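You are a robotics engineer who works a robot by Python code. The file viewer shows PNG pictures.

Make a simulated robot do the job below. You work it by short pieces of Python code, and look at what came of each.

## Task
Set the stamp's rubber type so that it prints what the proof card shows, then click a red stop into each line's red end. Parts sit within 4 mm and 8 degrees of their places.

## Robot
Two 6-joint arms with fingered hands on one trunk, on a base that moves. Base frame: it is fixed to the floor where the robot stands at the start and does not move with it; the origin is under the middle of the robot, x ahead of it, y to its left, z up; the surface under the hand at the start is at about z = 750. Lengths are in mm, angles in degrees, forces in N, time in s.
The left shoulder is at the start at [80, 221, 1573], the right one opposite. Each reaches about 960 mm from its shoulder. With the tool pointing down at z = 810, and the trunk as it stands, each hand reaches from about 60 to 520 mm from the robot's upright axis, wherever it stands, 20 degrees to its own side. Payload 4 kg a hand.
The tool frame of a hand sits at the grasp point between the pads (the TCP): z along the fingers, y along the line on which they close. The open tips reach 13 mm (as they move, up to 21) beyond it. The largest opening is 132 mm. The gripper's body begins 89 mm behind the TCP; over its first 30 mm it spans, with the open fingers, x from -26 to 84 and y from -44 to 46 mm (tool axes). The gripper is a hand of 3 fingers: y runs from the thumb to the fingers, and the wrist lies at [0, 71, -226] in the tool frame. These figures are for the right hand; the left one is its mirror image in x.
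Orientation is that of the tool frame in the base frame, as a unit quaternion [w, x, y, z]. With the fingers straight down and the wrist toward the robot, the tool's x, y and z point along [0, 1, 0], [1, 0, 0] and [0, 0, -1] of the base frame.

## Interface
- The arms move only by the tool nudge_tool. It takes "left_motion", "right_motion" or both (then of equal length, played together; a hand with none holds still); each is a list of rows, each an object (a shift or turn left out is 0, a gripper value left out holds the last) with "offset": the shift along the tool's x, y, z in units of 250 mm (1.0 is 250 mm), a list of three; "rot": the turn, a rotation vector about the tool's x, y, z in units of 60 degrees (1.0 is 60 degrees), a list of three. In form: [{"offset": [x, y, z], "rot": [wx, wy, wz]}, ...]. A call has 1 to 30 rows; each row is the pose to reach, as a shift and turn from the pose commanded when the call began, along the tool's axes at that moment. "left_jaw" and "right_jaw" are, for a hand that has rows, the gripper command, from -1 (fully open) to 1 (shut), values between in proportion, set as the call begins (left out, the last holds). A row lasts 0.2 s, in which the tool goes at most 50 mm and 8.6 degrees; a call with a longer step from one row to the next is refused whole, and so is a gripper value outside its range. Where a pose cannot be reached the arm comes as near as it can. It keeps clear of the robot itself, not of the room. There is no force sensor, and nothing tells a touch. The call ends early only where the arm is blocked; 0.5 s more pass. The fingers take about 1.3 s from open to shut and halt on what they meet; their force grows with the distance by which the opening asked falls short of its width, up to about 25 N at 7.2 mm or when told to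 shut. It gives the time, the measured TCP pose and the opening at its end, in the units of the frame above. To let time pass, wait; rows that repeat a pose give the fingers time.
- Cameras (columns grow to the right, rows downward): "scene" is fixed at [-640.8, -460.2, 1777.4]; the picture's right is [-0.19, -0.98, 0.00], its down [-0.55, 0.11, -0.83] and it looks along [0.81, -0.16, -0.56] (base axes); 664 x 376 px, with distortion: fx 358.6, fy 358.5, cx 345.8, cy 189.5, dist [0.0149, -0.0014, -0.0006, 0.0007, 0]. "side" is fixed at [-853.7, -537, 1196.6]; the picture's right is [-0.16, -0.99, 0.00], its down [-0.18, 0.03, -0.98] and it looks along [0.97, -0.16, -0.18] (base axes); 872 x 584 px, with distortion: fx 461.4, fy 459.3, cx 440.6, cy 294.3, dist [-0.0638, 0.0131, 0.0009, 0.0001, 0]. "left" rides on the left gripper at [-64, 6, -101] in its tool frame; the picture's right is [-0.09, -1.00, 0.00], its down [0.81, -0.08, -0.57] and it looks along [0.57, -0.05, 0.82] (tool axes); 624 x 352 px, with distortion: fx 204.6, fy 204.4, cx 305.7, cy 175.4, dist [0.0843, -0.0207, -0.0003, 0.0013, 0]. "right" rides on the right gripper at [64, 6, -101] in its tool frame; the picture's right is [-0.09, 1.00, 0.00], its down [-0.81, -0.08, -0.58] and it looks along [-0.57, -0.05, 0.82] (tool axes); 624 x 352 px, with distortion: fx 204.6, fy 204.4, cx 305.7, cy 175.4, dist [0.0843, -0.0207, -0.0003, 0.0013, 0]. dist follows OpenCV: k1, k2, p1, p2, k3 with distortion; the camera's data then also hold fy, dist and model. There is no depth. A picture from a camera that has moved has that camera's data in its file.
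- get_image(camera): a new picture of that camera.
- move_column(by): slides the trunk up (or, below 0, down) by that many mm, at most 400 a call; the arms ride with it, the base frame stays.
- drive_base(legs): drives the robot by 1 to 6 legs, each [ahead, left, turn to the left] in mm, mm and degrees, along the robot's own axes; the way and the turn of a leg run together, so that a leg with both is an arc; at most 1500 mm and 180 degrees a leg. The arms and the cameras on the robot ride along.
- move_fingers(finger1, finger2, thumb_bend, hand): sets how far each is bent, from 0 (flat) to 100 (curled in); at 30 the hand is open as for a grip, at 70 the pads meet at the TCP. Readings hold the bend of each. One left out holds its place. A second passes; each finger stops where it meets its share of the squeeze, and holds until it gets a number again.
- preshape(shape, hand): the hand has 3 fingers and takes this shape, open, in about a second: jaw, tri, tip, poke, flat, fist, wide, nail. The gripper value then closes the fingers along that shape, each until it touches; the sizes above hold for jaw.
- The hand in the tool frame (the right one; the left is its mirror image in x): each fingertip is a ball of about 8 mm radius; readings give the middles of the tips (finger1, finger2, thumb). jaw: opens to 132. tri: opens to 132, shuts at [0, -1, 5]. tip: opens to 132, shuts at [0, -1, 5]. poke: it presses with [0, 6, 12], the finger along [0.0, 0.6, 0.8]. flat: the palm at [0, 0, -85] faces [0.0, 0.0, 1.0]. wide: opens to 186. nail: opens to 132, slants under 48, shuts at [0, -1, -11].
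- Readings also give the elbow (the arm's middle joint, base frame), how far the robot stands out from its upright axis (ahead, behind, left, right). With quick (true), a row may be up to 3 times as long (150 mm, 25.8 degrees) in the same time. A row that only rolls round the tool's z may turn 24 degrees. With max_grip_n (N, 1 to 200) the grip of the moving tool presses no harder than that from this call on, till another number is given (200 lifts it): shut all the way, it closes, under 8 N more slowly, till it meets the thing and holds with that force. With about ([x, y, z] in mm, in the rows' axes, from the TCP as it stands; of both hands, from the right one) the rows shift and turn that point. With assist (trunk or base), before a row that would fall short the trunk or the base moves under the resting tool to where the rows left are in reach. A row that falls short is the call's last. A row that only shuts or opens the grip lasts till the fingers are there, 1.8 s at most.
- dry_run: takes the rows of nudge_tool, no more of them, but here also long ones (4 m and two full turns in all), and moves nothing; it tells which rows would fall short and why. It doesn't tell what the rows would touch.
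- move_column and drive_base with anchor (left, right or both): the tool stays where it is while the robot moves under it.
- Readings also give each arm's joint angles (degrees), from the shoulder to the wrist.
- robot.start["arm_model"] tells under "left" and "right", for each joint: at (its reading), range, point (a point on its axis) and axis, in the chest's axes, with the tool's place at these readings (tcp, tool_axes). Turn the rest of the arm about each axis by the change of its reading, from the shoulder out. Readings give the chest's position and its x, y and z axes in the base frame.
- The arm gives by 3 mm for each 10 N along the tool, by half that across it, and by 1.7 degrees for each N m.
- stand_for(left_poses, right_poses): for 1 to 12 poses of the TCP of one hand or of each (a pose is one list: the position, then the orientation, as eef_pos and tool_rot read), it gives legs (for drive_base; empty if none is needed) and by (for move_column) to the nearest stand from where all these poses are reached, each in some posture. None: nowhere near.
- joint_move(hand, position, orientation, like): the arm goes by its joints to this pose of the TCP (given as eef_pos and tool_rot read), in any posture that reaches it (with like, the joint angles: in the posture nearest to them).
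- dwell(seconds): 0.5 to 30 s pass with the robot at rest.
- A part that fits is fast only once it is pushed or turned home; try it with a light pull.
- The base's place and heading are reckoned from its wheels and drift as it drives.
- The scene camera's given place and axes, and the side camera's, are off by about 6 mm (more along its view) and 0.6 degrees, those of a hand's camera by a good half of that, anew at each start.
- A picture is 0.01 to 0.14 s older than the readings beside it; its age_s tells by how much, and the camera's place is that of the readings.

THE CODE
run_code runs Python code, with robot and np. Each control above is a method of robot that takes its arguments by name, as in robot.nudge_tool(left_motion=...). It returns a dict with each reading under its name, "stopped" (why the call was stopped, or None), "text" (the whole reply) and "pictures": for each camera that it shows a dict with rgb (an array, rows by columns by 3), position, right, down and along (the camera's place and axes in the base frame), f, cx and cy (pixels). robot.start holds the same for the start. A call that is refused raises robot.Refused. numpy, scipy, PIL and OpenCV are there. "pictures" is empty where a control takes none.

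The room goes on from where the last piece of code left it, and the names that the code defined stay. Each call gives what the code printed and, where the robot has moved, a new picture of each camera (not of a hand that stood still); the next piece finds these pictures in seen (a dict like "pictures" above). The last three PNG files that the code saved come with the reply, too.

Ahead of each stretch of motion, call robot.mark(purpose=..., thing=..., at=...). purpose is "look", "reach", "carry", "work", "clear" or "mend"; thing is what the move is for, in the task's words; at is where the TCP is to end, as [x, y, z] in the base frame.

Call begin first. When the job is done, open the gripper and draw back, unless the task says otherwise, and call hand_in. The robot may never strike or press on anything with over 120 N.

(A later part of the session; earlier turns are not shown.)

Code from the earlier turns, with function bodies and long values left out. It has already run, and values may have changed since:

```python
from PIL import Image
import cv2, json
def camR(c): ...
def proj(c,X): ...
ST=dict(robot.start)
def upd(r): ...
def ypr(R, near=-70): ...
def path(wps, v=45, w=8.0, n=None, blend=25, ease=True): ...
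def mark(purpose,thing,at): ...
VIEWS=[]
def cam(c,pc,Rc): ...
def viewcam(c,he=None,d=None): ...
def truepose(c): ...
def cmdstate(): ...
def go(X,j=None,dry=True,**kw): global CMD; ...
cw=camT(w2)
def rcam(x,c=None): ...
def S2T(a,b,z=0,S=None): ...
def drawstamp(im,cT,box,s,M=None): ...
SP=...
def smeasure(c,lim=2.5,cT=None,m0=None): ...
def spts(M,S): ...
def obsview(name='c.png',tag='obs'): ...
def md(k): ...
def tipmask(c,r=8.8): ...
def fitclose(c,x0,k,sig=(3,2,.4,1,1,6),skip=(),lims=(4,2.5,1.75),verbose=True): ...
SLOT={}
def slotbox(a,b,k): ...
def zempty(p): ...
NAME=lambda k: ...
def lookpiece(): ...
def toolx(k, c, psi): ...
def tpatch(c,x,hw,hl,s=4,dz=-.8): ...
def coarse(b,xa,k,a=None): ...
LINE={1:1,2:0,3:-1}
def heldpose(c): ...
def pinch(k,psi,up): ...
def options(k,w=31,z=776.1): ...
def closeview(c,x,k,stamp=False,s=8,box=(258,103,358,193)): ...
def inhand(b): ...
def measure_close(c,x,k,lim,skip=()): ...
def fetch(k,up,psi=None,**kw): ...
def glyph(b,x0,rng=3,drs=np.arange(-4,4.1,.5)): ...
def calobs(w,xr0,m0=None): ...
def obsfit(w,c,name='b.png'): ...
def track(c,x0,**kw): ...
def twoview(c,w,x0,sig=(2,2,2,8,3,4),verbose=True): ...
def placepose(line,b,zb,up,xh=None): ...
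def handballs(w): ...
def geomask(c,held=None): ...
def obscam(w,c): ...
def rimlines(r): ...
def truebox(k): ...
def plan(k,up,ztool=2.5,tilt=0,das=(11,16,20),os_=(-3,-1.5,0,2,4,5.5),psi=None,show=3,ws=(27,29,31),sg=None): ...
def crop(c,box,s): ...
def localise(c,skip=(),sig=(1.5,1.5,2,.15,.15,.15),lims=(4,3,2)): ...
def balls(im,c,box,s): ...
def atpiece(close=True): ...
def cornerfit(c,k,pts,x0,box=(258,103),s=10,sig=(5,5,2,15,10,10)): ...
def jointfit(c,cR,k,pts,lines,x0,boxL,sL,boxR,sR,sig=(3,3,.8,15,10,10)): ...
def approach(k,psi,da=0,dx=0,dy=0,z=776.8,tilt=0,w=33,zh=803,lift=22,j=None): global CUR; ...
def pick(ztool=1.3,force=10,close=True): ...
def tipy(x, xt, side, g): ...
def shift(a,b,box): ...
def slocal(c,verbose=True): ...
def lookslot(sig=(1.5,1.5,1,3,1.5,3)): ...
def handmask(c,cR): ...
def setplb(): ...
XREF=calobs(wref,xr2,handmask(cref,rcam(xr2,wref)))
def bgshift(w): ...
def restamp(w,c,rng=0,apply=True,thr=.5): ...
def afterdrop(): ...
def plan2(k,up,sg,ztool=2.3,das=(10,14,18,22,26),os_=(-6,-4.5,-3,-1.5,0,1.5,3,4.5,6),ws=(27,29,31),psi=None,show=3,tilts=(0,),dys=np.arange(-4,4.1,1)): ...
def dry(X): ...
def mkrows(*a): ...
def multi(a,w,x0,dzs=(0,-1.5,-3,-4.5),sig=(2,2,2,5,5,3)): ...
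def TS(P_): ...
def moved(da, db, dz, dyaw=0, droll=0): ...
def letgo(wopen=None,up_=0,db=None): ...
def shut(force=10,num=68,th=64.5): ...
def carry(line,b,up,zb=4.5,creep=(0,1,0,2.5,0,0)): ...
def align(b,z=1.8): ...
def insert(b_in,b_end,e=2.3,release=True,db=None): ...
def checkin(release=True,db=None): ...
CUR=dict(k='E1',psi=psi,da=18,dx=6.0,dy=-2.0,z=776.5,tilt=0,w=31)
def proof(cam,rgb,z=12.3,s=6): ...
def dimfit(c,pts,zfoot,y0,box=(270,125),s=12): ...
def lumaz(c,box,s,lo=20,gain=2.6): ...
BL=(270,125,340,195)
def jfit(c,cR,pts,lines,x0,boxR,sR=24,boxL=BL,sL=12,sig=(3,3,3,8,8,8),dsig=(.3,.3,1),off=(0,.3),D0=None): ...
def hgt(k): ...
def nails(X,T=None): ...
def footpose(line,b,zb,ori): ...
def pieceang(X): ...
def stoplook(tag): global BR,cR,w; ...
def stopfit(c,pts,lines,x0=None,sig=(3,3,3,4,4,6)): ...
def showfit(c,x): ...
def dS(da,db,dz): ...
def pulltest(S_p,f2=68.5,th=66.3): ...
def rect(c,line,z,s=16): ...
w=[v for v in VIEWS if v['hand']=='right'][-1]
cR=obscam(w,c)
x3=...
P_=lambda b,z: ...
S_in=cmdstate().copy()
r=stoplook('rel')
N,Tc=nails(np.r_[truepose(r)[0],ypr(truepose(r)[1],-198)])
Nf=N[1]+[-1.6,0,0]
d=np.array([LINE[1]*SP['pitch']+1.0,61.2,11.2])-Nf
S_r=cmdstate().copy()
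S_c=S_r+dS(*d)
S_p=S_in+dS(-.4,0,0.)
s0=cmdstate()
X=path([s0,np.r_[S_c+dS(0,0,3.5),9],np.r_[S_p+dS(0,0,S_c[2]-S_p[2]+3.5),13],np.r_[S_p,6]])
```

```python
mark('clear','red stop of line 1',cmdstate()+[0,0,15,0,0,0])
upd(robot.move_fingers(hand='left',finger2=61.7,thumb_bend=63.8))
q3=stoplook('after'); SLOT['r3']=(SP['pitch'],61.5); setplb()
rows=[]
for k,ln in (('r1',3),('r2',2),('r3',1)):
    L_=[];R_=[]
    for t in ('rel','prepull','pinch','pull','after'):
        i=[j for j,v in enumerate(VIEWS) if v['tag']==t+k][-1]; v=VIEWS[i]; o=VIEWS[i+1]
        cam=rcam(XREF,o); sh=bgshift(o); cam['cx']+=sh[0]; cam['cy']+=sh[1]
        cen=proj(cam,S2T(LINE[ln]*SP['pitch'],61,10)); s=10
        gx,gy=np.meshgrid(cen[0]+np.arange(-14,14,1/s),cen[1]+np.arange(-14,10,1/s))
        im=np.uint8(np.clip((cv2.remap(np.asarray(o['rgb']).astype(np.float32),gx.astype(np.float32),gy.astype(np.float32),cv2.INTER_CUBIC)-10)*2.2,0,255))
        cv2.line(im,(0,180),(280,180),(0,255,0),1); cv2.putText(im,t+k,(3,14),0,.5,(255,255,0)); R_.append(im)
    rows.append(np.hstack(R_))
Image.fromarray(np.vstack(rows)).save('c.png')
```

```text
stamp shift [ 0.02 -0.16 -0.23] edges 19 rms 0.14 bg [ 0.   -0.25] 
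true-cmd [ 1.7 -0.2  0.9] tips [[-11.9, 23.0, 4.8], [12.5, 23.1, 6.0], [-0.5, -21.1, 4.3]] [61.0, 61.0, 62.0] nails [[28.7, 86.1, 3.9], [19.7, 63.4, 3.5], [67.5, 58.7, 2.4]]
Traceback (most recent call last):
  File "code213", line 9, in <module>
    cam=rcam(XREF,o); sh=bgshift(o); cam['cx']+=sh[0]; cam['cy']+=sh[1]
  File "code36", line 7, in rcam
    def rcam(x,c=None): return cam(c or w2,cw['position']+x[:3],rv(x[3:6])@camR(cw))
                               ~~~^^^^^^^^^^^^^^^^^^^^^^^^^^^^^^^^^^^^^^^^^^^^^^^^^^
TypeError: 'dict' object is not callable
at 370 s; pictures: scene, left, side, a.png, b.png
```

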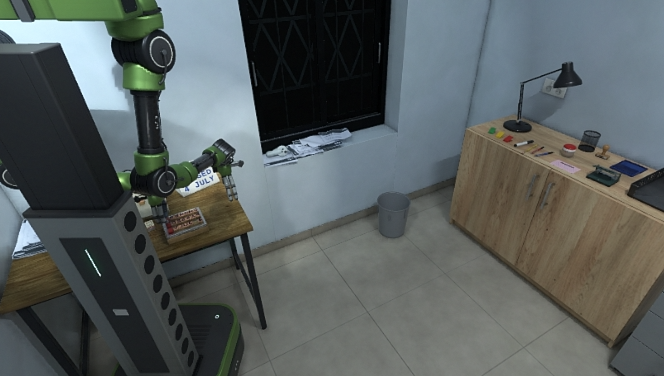

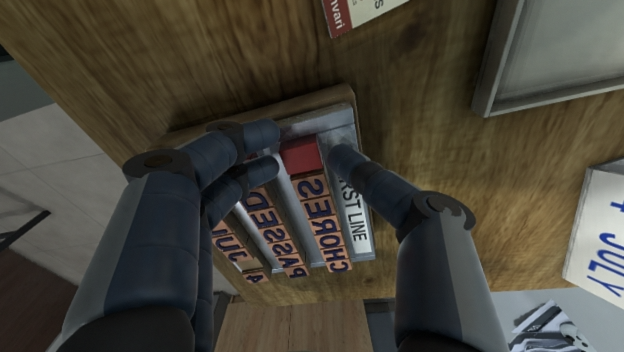

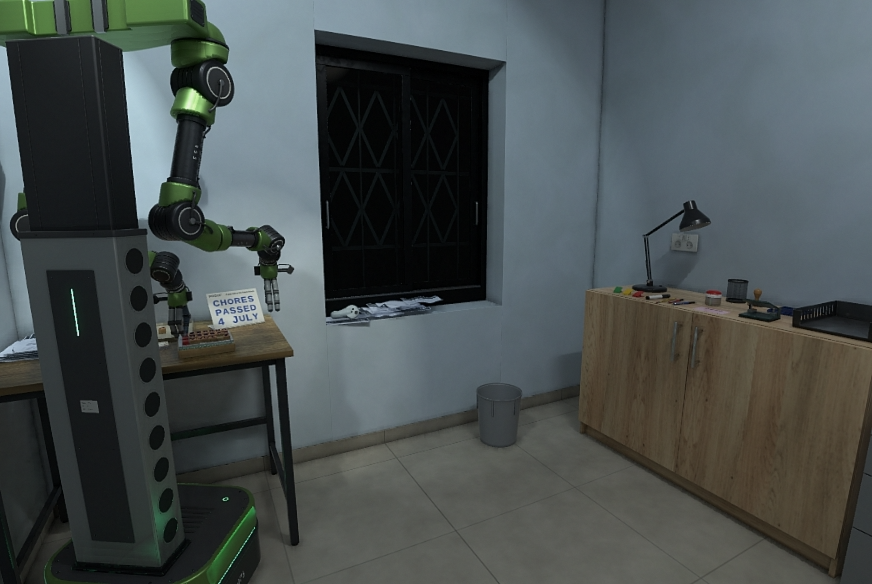

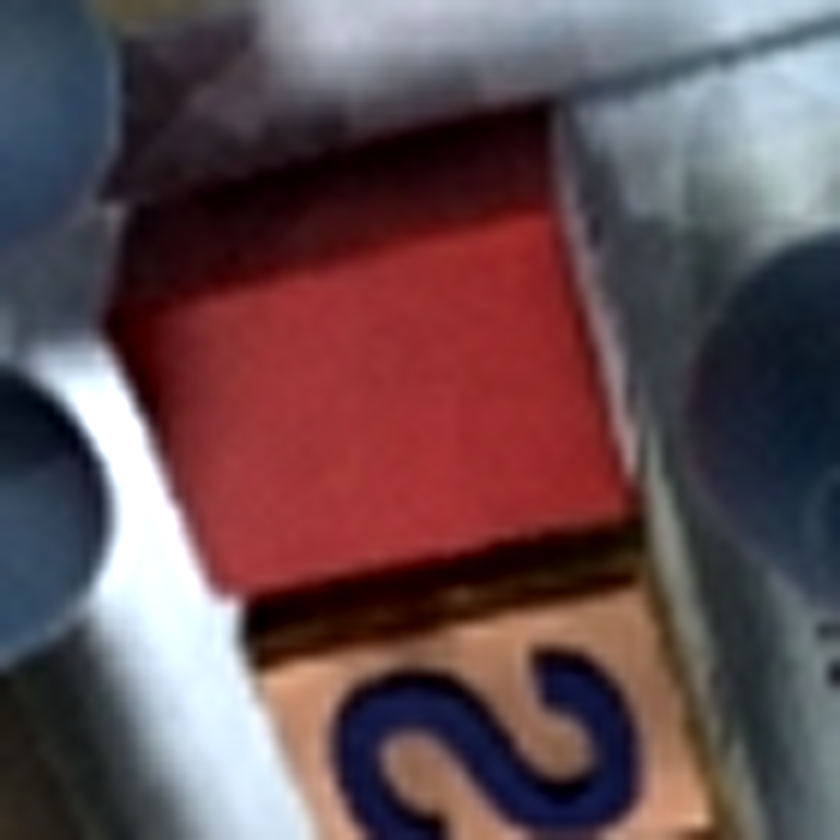

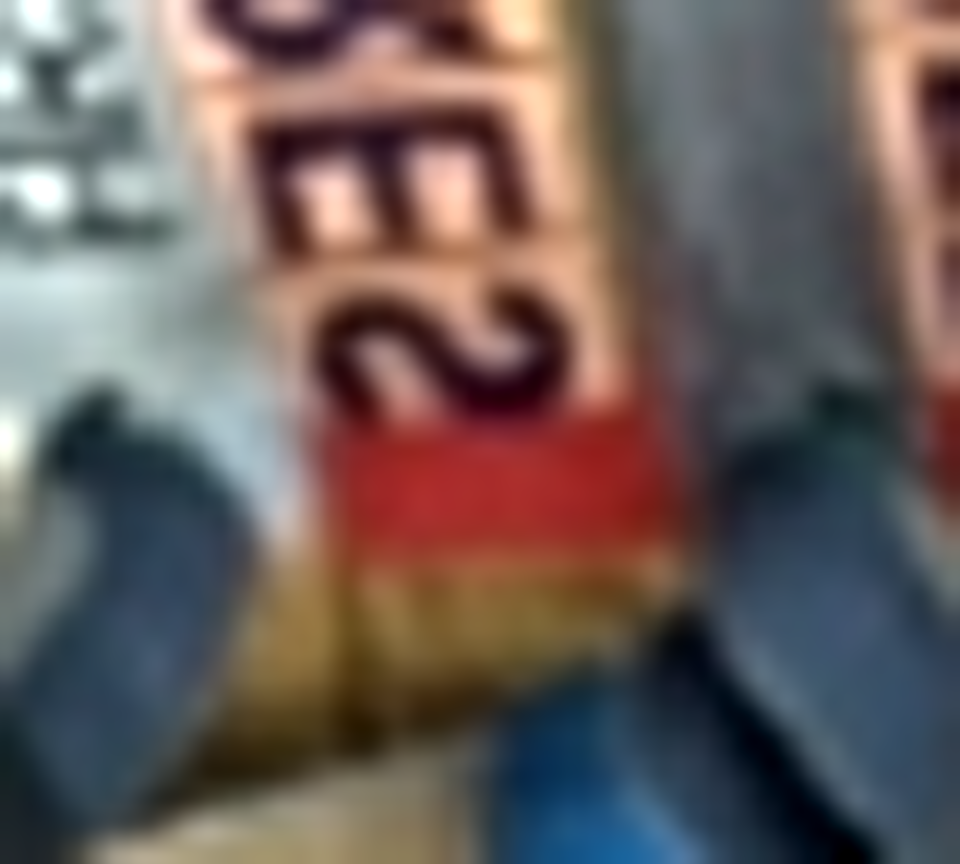

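```python
import gc,types,linecache
camd=cam; print([k for k in camd])
cands=[o for o in gc.get_objects() if isinstance(o,types.FunctionType) and o.__name__=='cam']; print(cands)
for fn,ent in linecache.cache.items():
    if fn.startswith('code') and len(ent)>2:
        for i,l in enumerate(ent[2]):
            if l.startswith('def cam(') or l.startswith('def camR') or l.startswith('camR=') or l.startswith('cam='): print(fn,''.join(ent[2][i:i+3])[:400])
print(camR(cw).round(3),cw['right'],cw['along'])
```

```text
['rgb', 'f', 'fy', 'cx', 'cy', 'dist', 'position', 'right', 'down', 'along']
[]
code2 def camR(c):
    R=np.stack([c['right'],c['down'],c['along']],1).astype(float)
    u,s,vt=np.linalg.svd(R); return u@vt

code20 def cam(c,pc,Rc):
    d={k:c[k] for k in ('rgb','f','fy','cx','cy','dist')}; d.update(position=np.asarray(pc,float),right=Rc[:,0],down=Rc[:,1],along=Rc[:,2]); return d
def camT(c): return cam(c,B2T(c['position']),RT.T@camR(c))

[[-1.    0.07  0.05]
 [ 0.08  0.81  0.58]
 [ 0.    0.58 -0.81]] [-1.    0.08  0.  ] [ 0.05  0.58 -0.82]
at 370 s; pictures: none, as the robot has not moved
```

```python
def cam(c,pc,Rc):
    d={k:c[k] for k in ('rgb','f','fy','cx','cy','dist')}; d.update(position=np.asarray(pc,float),right=Rc[:,0],down=Rc[:,1],along=Rc[:,2]); return d
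def strip():
  rows=[]
  for k,ln in (('r1',3),('r2',2),('r3',1)):
    R_=[]
    for t in ('rel','prepull','pinch','pull','after'):
        i=[j for j,v in enumerate(VIEWS) if v['tag']==t+k][-1]; o=VIEWS[i+1]
        cm=rcam(XREF,o); sh=bgshift(o); cm['cx']+=sh[0]; cm['cy']+=sh[1]
        cen=proj(cm,S2T(LINE[ln]*SP['pitch'],61,10)); s=11
        gx,gy=np.meshgrid(cen[0]+np.arange(-13,13,1/s),cen[1]+np.arange(-14,10,1/s))
        im=np.uint8(np.clip((cv2.remap(np.asarray(o['rgb']).astype(np.float32),gx.astype(np.float32),gy.astype(np.float32),cv2.INTER_CUBIC)-10)*2.2,0,255))
        q=[(proj(cm,S2T(LINE[ln]*SP['pitch']+a_,70.6,9.8))-cen+[13,14])*s for a_ in (-16,16)]
        cv2.line(im,tuple(np.int32(q[0])),tuple(np.int32(q[1])),(0,255,0),1); cv2.putText(im,t+k,(3,14),0,.5,(255,255,0)); R_.append(im)
    rows.append(np.hstack(R_))
  Image.fromarray(np.vstack(rows)).save('c.png')
strip()
```

```text
at 370 s; pictures: c.png
```

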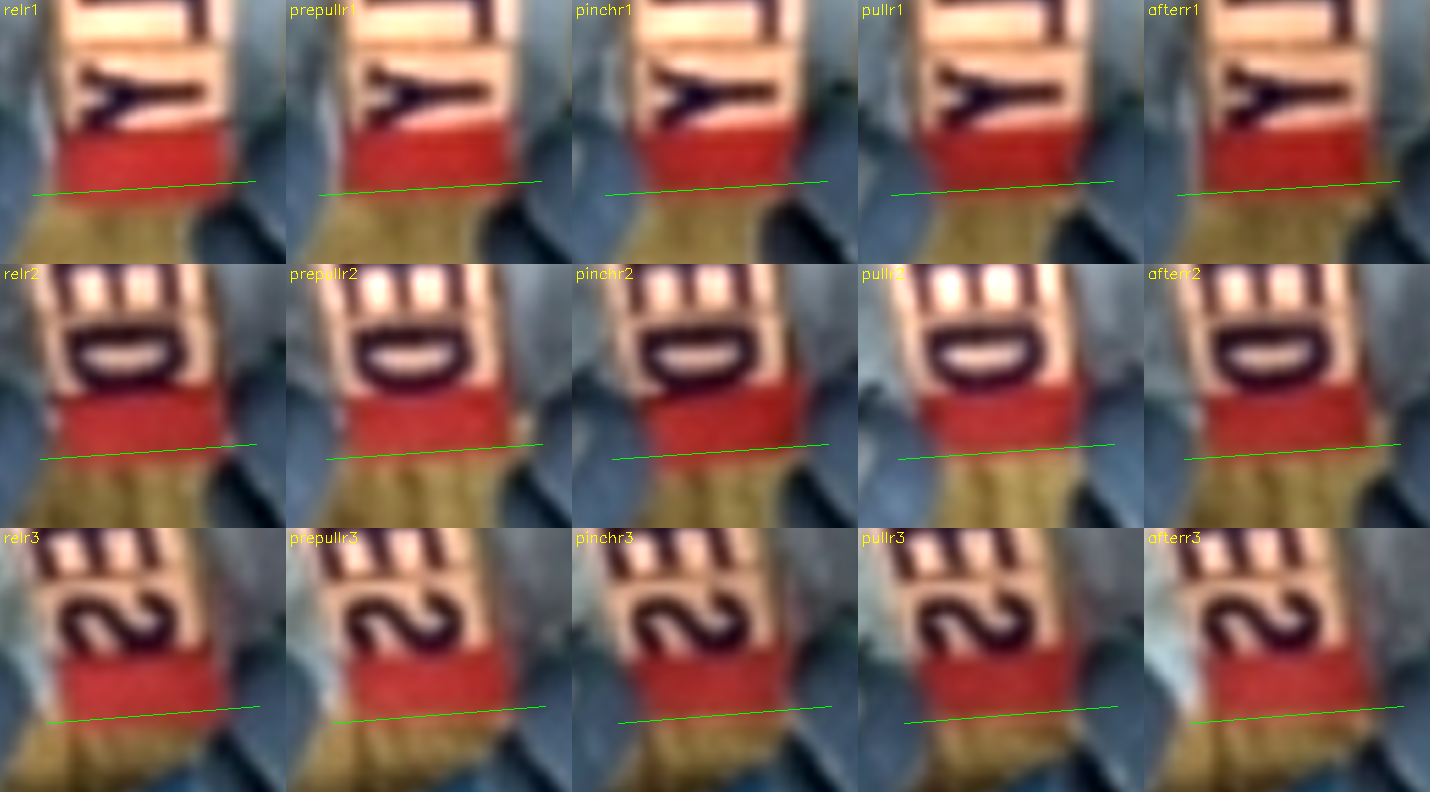

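```python
S_p2=S_p+dS(-SP['pitch']-.2,0,-.2)
mark('work','try the red stop of line 2 with a light pull',S_p2)
upd(robot.move_fingers(hand='left',thumb_bend=65.0)); print(ST['left_fingertips'],ST['left_bend'])
T=np.array(ST['left_fingertips']); p,R=truepose(q3); Xt=np.r_[p,ypr(R,-198)]+(S_p2-cmdstate())+[0,0,.6,0,0,0]; print(*nails(Xt),sep='\n')
```

```text
[[-11.9, 23.0, 4.8], [12.5, 23.1, 6.0], [0.7, -17.3, 4.3]] [61.0, 61.0, 65.0]
[[-13.3  86.1   1.5]
 [-22.3  63.4   1.1]
 [ 21.5  58.9   0.1]]
[[-12.6  86.2  12.5]
 [-21.6  63.5  12.1]
 [ 20.3  59.8  13.1]]
at 371 s; pictures: scene, left, side
```

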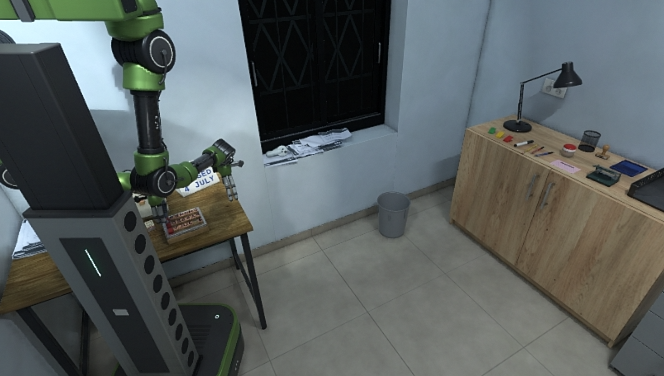

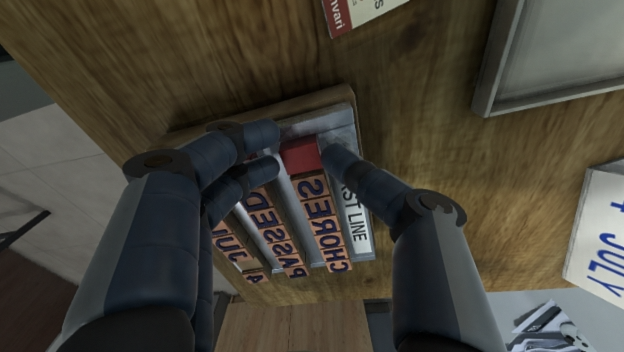

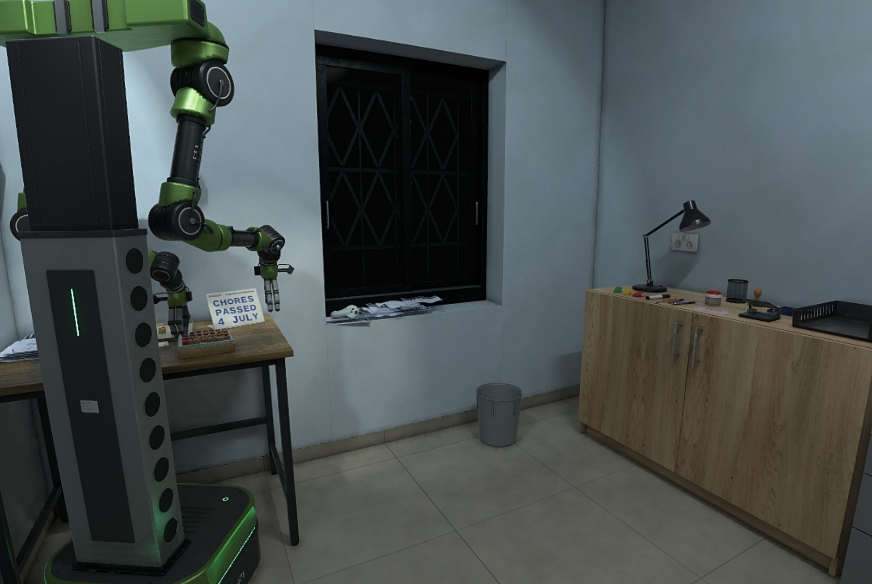

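```python
S_p2=S_p2+dS(.3,0,0); s0=cmdstate()
X=path([s0,np.r_[s0+dS(0,0,13.5),10],np.r_[S_p2+dS(0,0,16.5),22],np.r_[S_p2,6]]); print((X-S_p2)[:,:3].round(1))
go(X); CUR.update(k='r2',line=2)
q0=stoplook('prepull')
```

```text
[[41.6  2.   7.2]
 [38.1  1.8 13.6]
 [24.6  1.2 16.3]
 [ 8.   0.4 15.8]
 [ 0.7  0.  12.5]
 [ 0.   0.   7.4]
 [ 0.   0.   2.6]
 [ 0.   0.   0. ]]
t 372.8 rows 8 margin 32 read-cmd [ 1.4  0.   0.7  0.1  0.1 -0.1] open 27.0 chest 1538.6
stamp shift [ 0.06 -0.16 -0.16] edges 21 rms 0.1 bg [ 0.   -0.25] 
true-cmd [ 3.6 -0.6  1.9] tips [[-11.9, 23.0, 4.8], [11.5, 22.6, 5.7], [0.7, -17.3, 4.3]] [61.0, 61.0, 65.0] nails [[-11.1, 85.7, 1.9], [-19.3, 63.7, 1.6], [23.7, 58.4, 0.5]]
at 373 s; pictures: scene, left, side, a.png, b.png
```

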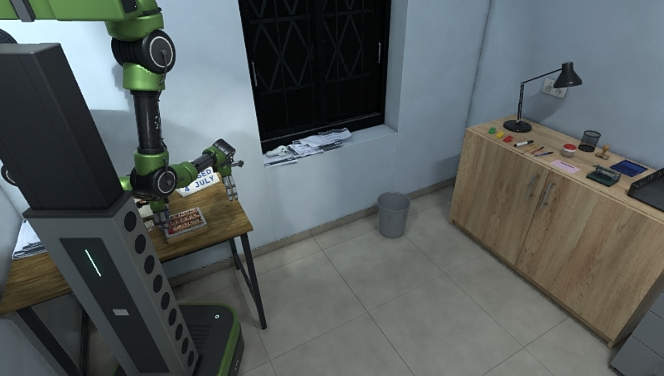

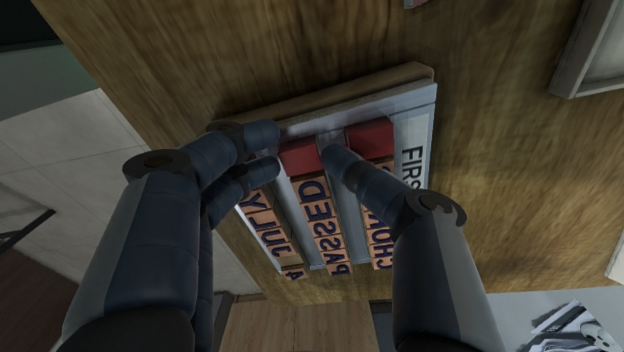

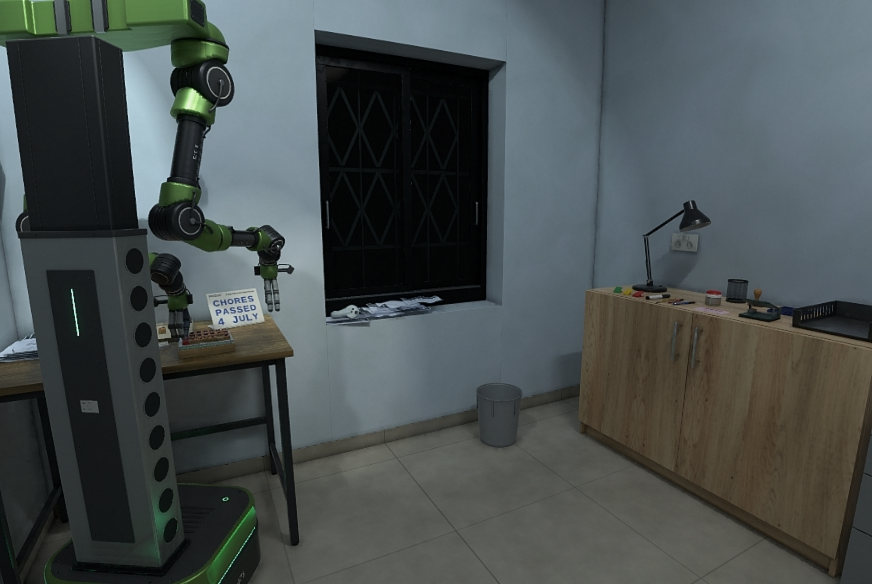

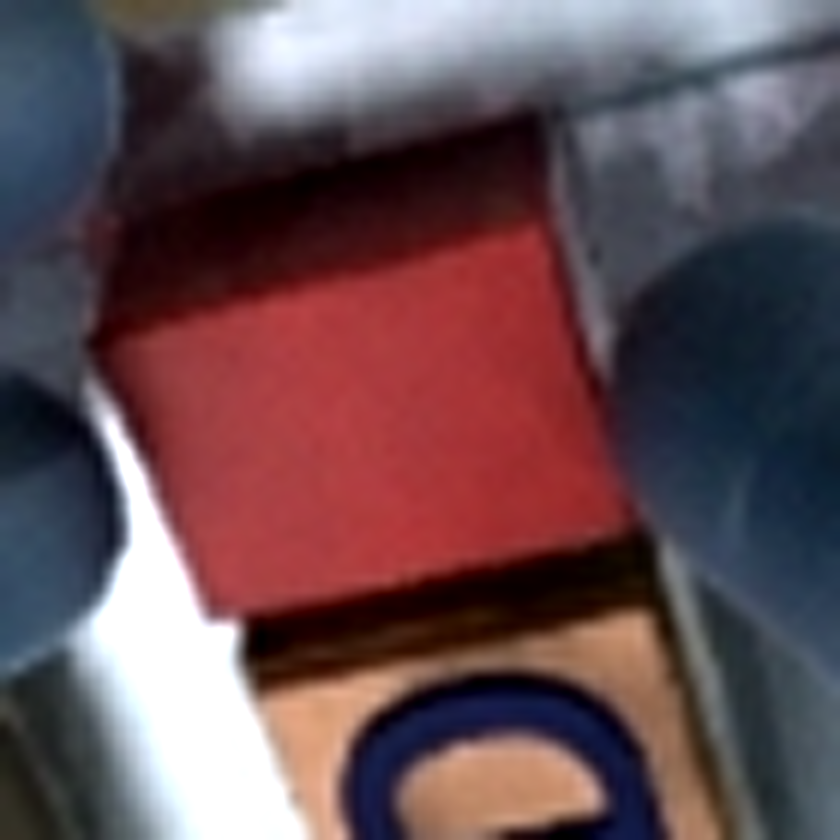

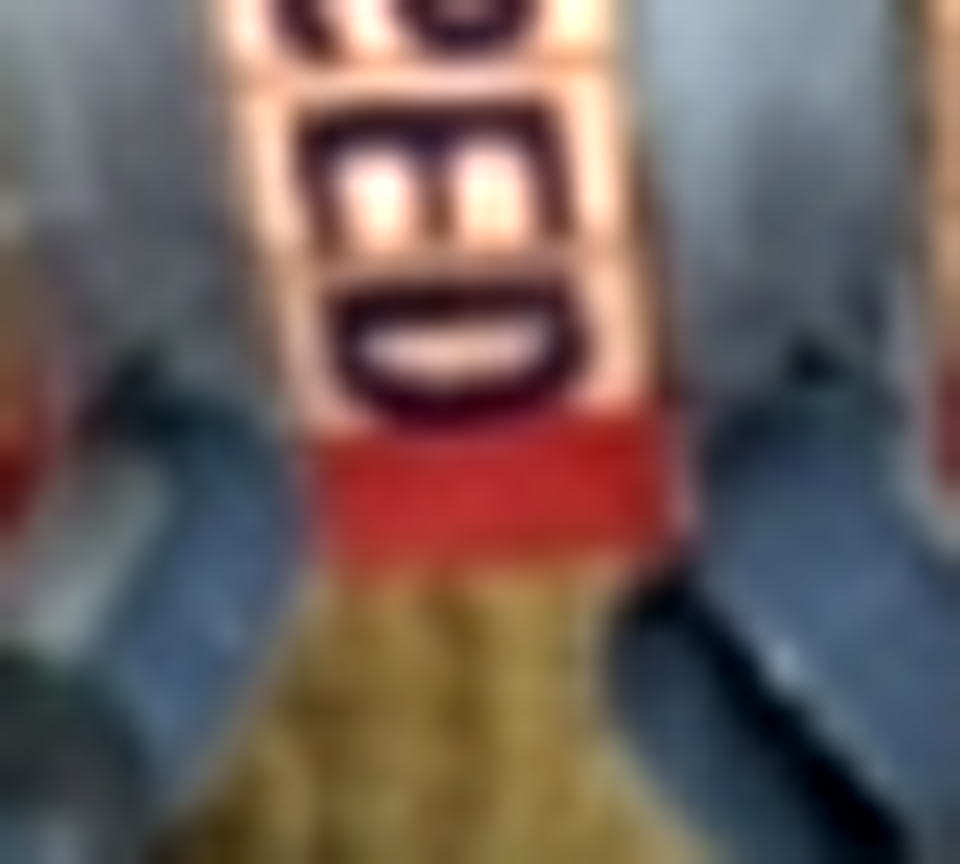

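```python
pulltest(S_p2,f2=67.5,th=67.0)
```

```text
stamp shift [ 0.12  0.21 -0.21] edges 21 rms 0.1 bg [ 0.12 -0.25] 
true-cmd [ 1.9 -1.4  1.5] tips [[-11.9, 23.0, 4.8], [12.4, 22.0, 7.2], [0.1, -12.7, 2.1]] [61.0, 61.0, 67.0] nails [[-12.8, 85.0, 1.5], [-20.8, 61.9, -0.2], [17.9, 60.0, 2.3]]
t 374.8 rows 2 margin 32 read-cmd [ 2.  -1.1  1.3 -0.1  0.2 -0. ] open 26.1 chest 1538.6
stamp shift [ 0.05 -0.07 -0.18] edges 21 rms 0.1 bg [ 0.   -0.25] 
true-cmd [ 1.8 -0.3  0.7] tips [[-11.9, 23.0, 4.8], [11.6, 20.7, 7.4], [0.0, -15.9, 5.0]] [61.0, 62.0, 67.0] nails [[-12.9, 86.1, 3.5], [-19.4, 63.3, 1.6], [20.8, 60.0, 1.3]]
at 375 s; pictures: scene, side, a.png, b.png
```

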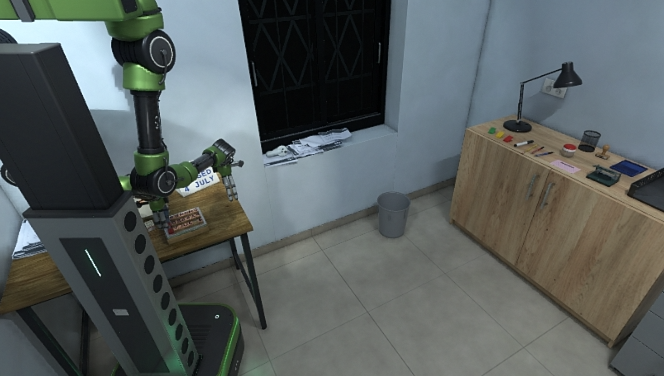

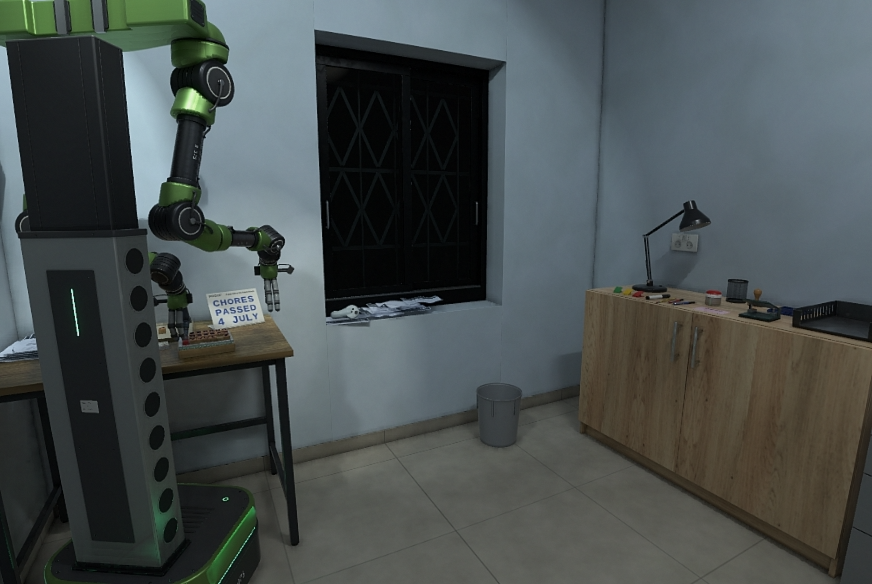

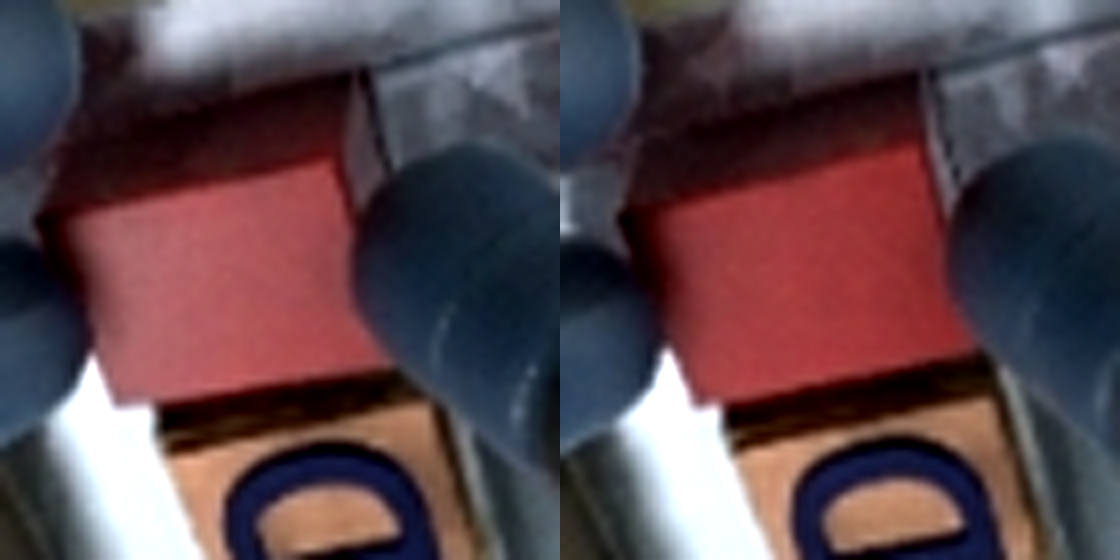

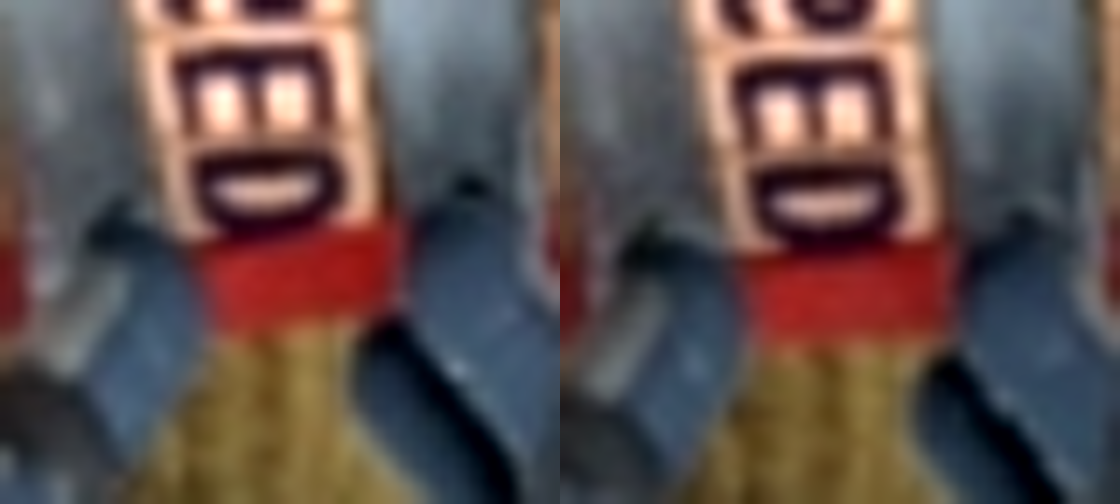

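```python
mark('mend','red stop of line 2: lift it clear',S_p2+dS(0,0,11))
go(np.array([S_p2+dS(0,0,4.3),S_p2+dS(0,0,6)]),dry=False)
l1=stoplook('lift1')
```

```text
t 375.6 rows 2 margin 32 read-cmd [-0.2 -0.3  0.1 -0.1  0.2 -0. ] open 24.4 chest 1538.6
stamp shift [ 0.04 -0.15 -0.17] edges 21 rms 0.1 bg [ 0.   -0.25] 
true-cmd [ 1.1 -0.1  1.3] tips [[-11.9, 23.0, 4.8], [11.8, 22.5, 7.9], [0.5, -14.2, 4.0]] [61.0, 61.0, 67.0] nails [[-13.5, 86.3, 7.2], [-21.8, 64.0, 4.9], [18.4, 60.3, 6.1]]
at 376 s; pictures: scene, left, side, a.png, b.png
```

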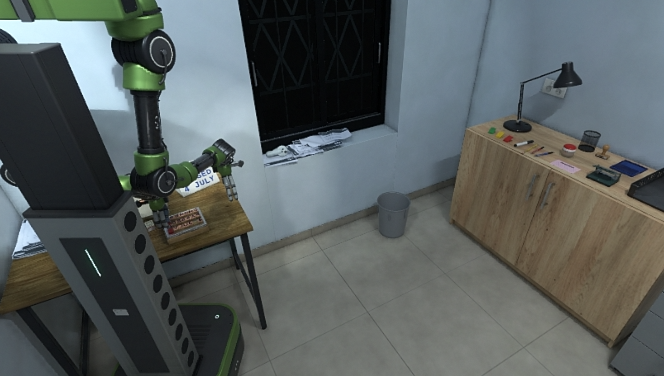

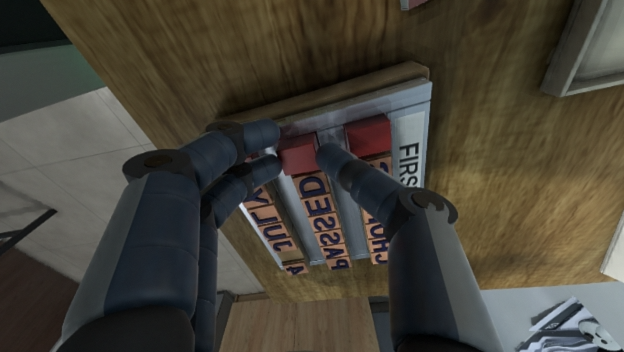

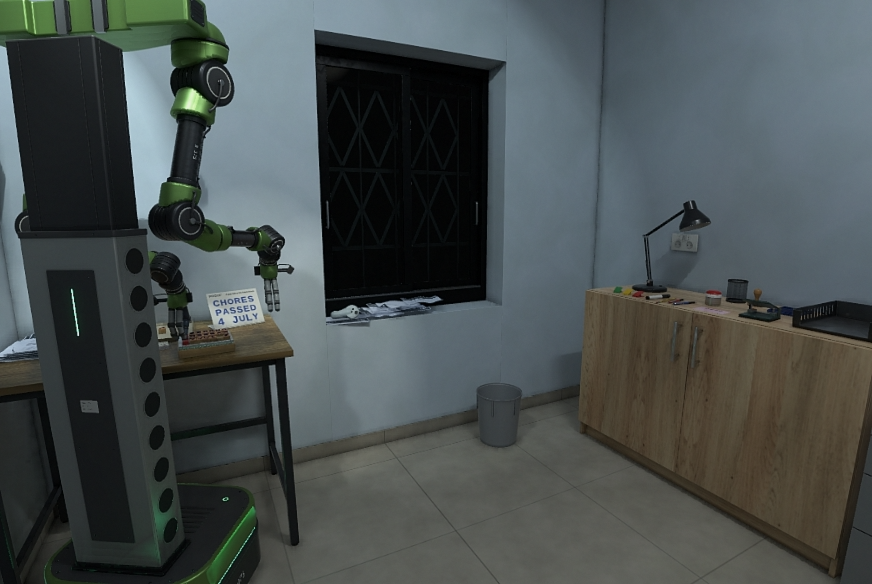

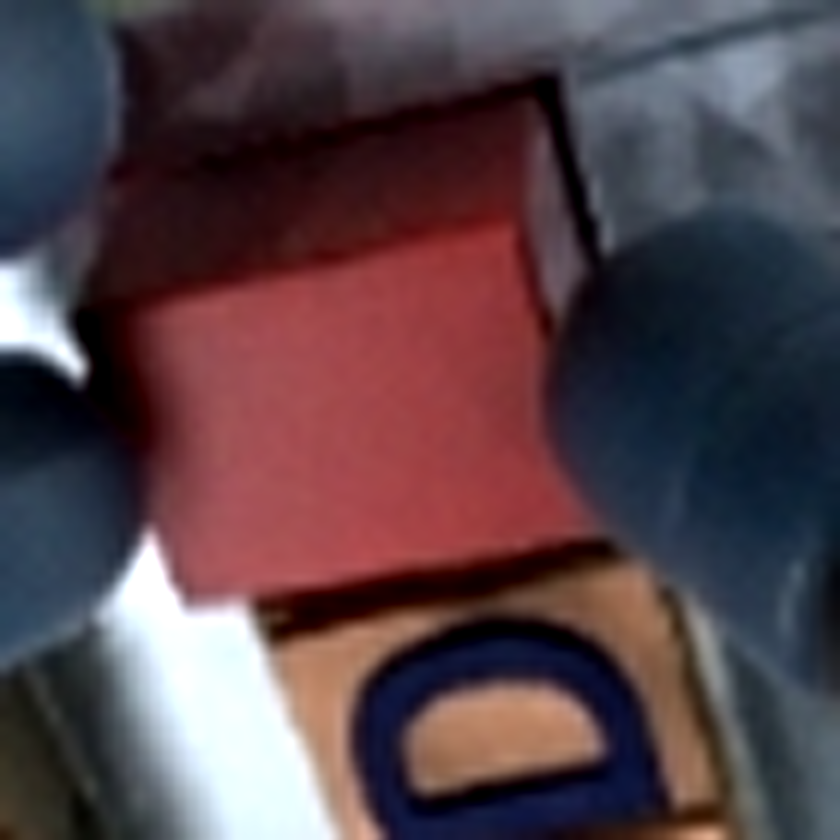

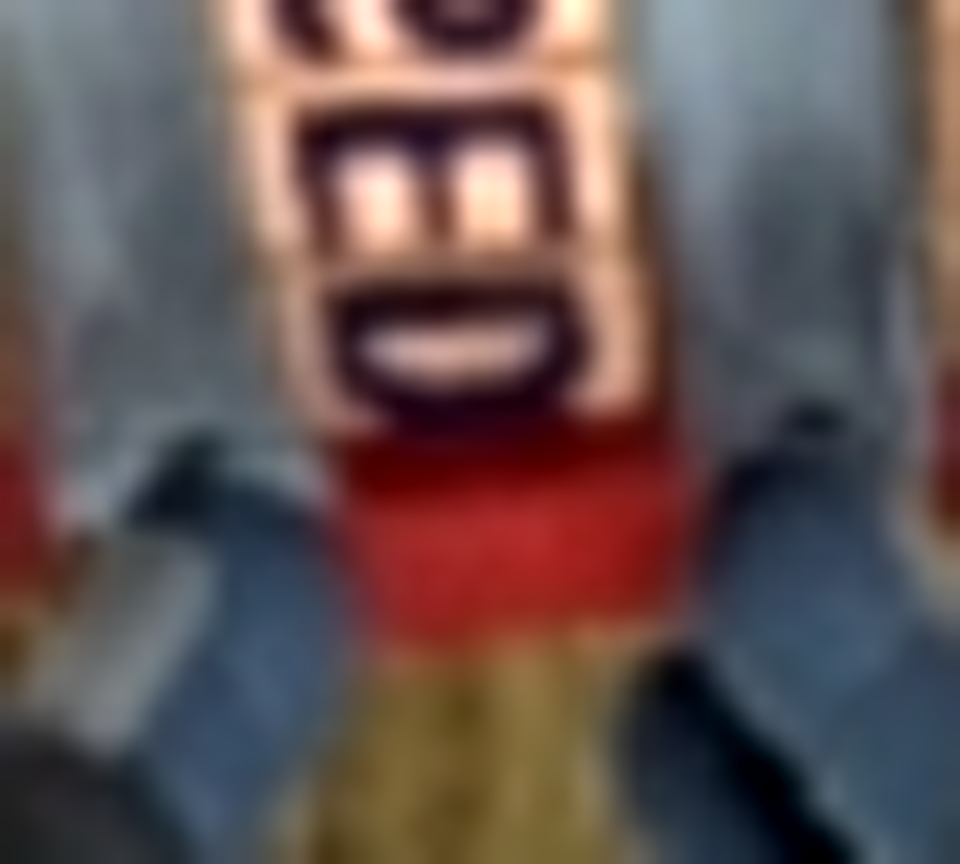

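```python
go(np.array([S_p2+dS(0,0,9),S_p2+dS(0,0,12.5),S_p2+dS(0,0,14.5)]),dry=False)
c=stoplook('lift2')
cen=proj(cR,S2T(0,61,22)); BR=tuple(np.int32([cen[0]-20,cen[1]-24,cen[0]+20,cen[1]+12]))
im=lumaz(c,BL,12,15,2.2); drawstamp(im,viewcam(c),np.array(BL),12); Image.fromarray(im).save('a.png'); im=lumaz(w,BR,24,15,2.2); drawstamp(im,cR,np.array(BR),24); Image.fromarray(im).save('b.png')
```

```text
t 376.6 rows 3 margin 32 read-cmd [-0.4  1.  -0.2  0.1  0.2 -0. ] open 24.4 chest 1538.6
stamp shift [ 0.05 -0.17 -0.17] edges 21 rms 0.1 bg [ 0.   -0.25] 
true-cmd [ 1.7 -0.   1.1] tips [[-11.9, 23.0, 4.8], [11.8, 22.5, 7.9], [0.5, -14.2, 4.0]] [61.0, 61.0, 67.0] nails [[-13.0, 86.3, 15.6], [-21.2, 64.0, 13.2], [19.0, 60.4, 14.5]]
at 377 s; pictures: scene, left, side, a.png, b.png
```

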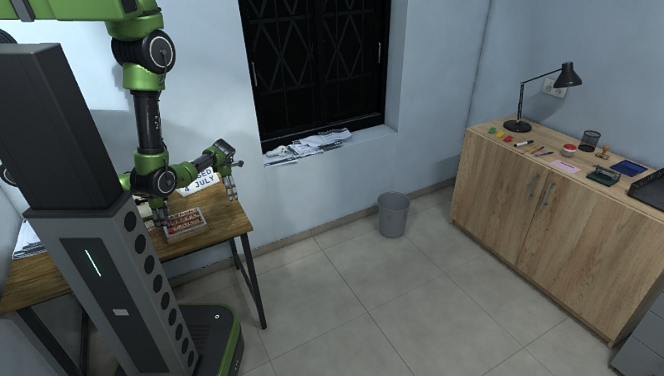

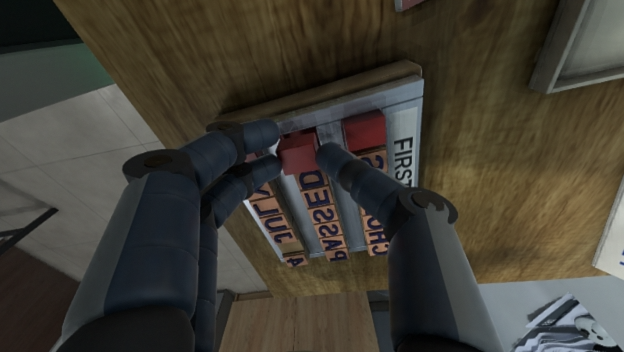

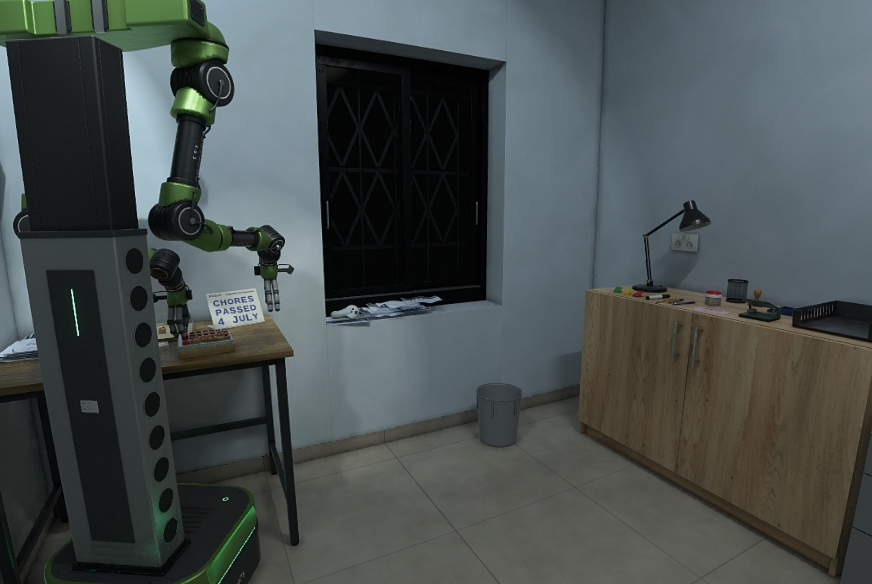

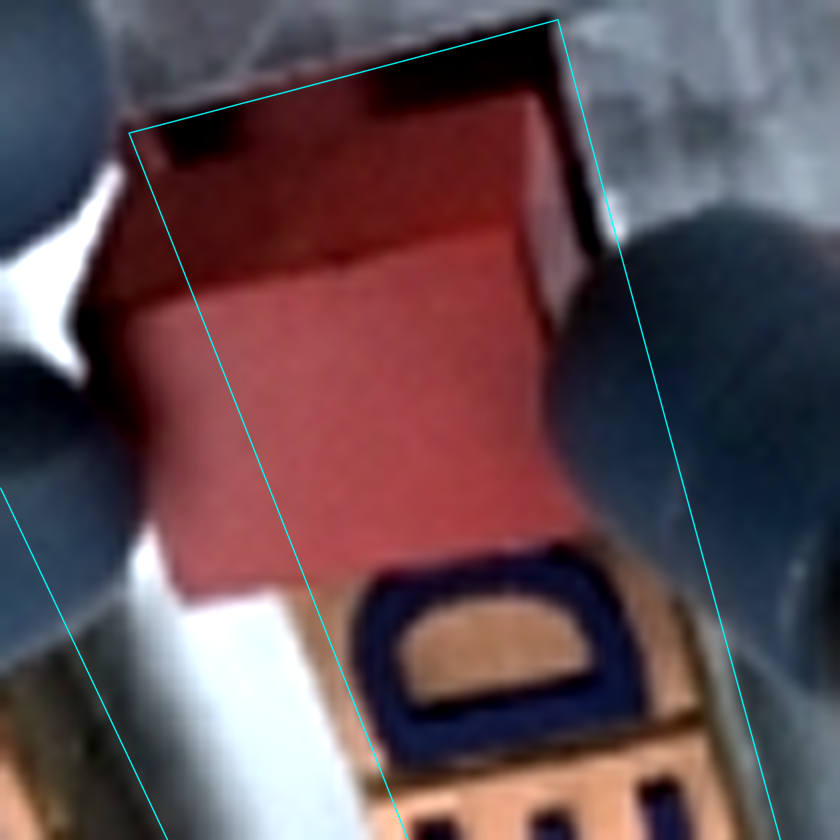

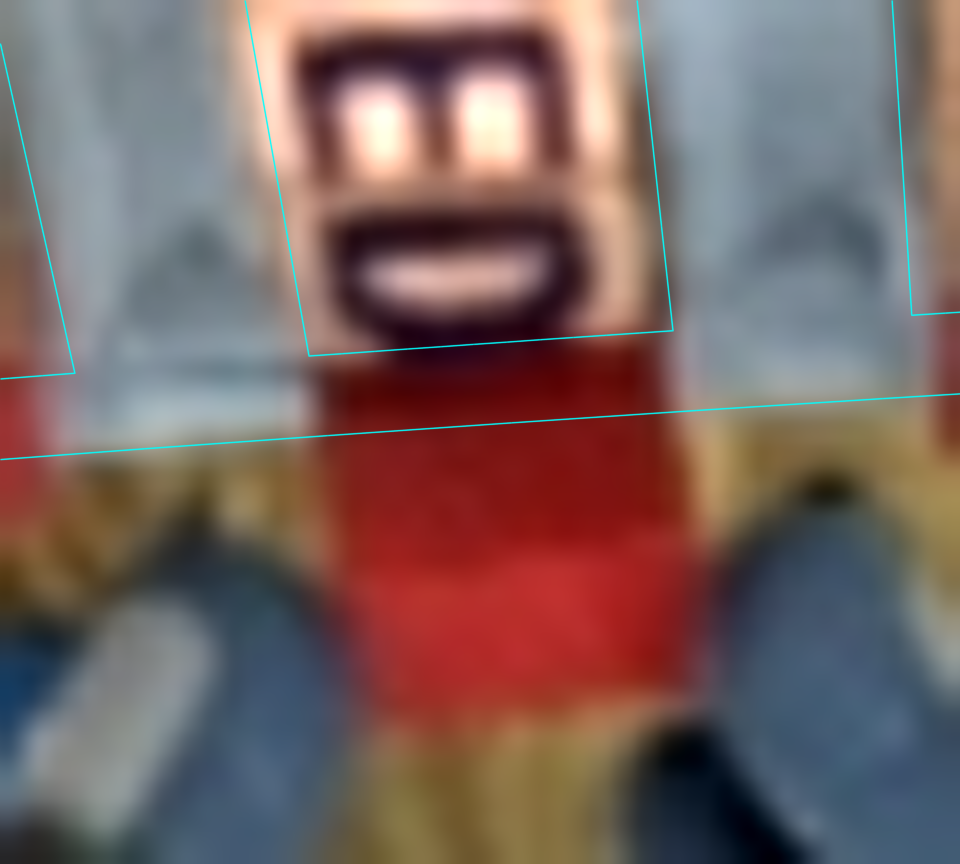

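```python
CUR['up']=-180
x4=stopfit(c,{2:(533,90),5:(68,322),6:(517,222),4:(180,606),1:(128,180)},[((4,7),(380,578)),((4,7),(640,545)),((5,6),(400,732)),((5,6),(640,700)),((0,4),(688,480))],x0=np.array([5.5,4,7,5,-1,-21.]))
showfit(c,x4)
p,R=truepose(c); ori0=ypr(R,cmdstate()[3]); print(ori0); A0=0
for do in ([0,0,0],[0,0,-1.5],[0,.5,-2.5]):
    Xe=footpose(2,61.2,-4,ori0+do); print(do,pieceang(Xe),nails(Xe)[0].tolist())
```

```text
[  6.25   4.17   8.66   5.41  -1.84 -21.18  18.39  23.47  14.33] 
 [ 0.8  0.4 -0.6 -1.1  0.2  0.8  2.  -0.9 -2.   0.7  1.   0.1 -0.2 -0.8  0.8  0.3  0.1  0.6  0.1 -0.2 -0.   0.  -0.1  0.1] 
 sd [0.12 0.1  0.18 0.59 0.63 0.41 0.02 0.02 0.02]
foot [-0.2  62.35  7.41] top [-1.48 62.54 23.15] ang [-0.16  0.67  4.67]
[[-12.   53.2   8. ]
 [-12.   71.6   7.8]
 [ 11.4  71.5   9.7]
 [ 11.4  53.2   9.9]
 [-13.2  53.4  22.3]
 [-13.2  71.8  22.1]
 [ 10.2  71.7  24. ]
 [ 10.2  53.3  24.2]]
[-198.68    1.72   -0.35]
[0, 0, 0] [-0.16  0.67  4.67] [[-12.8, 85.2, 4.2], [-21.0, 62.8, 1.8], [19.2, 59.3, 3.1]]
[0, 0, -1.5] [-0.19  0.13  3.27] [[-12.6, 85.1, 4.7], [-20.9, 62.8, 2.3], [19.3, 59.2, 2.6]]
[0, 0.5, -2.5] [-0.22  0.23  2.16] [[-12.4, 85.1, 4.9], [-20.7, 62.8, 2.7], [19.5, 59.2, 2.3]]
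at 377 s; pictures: a.png, b.png
```

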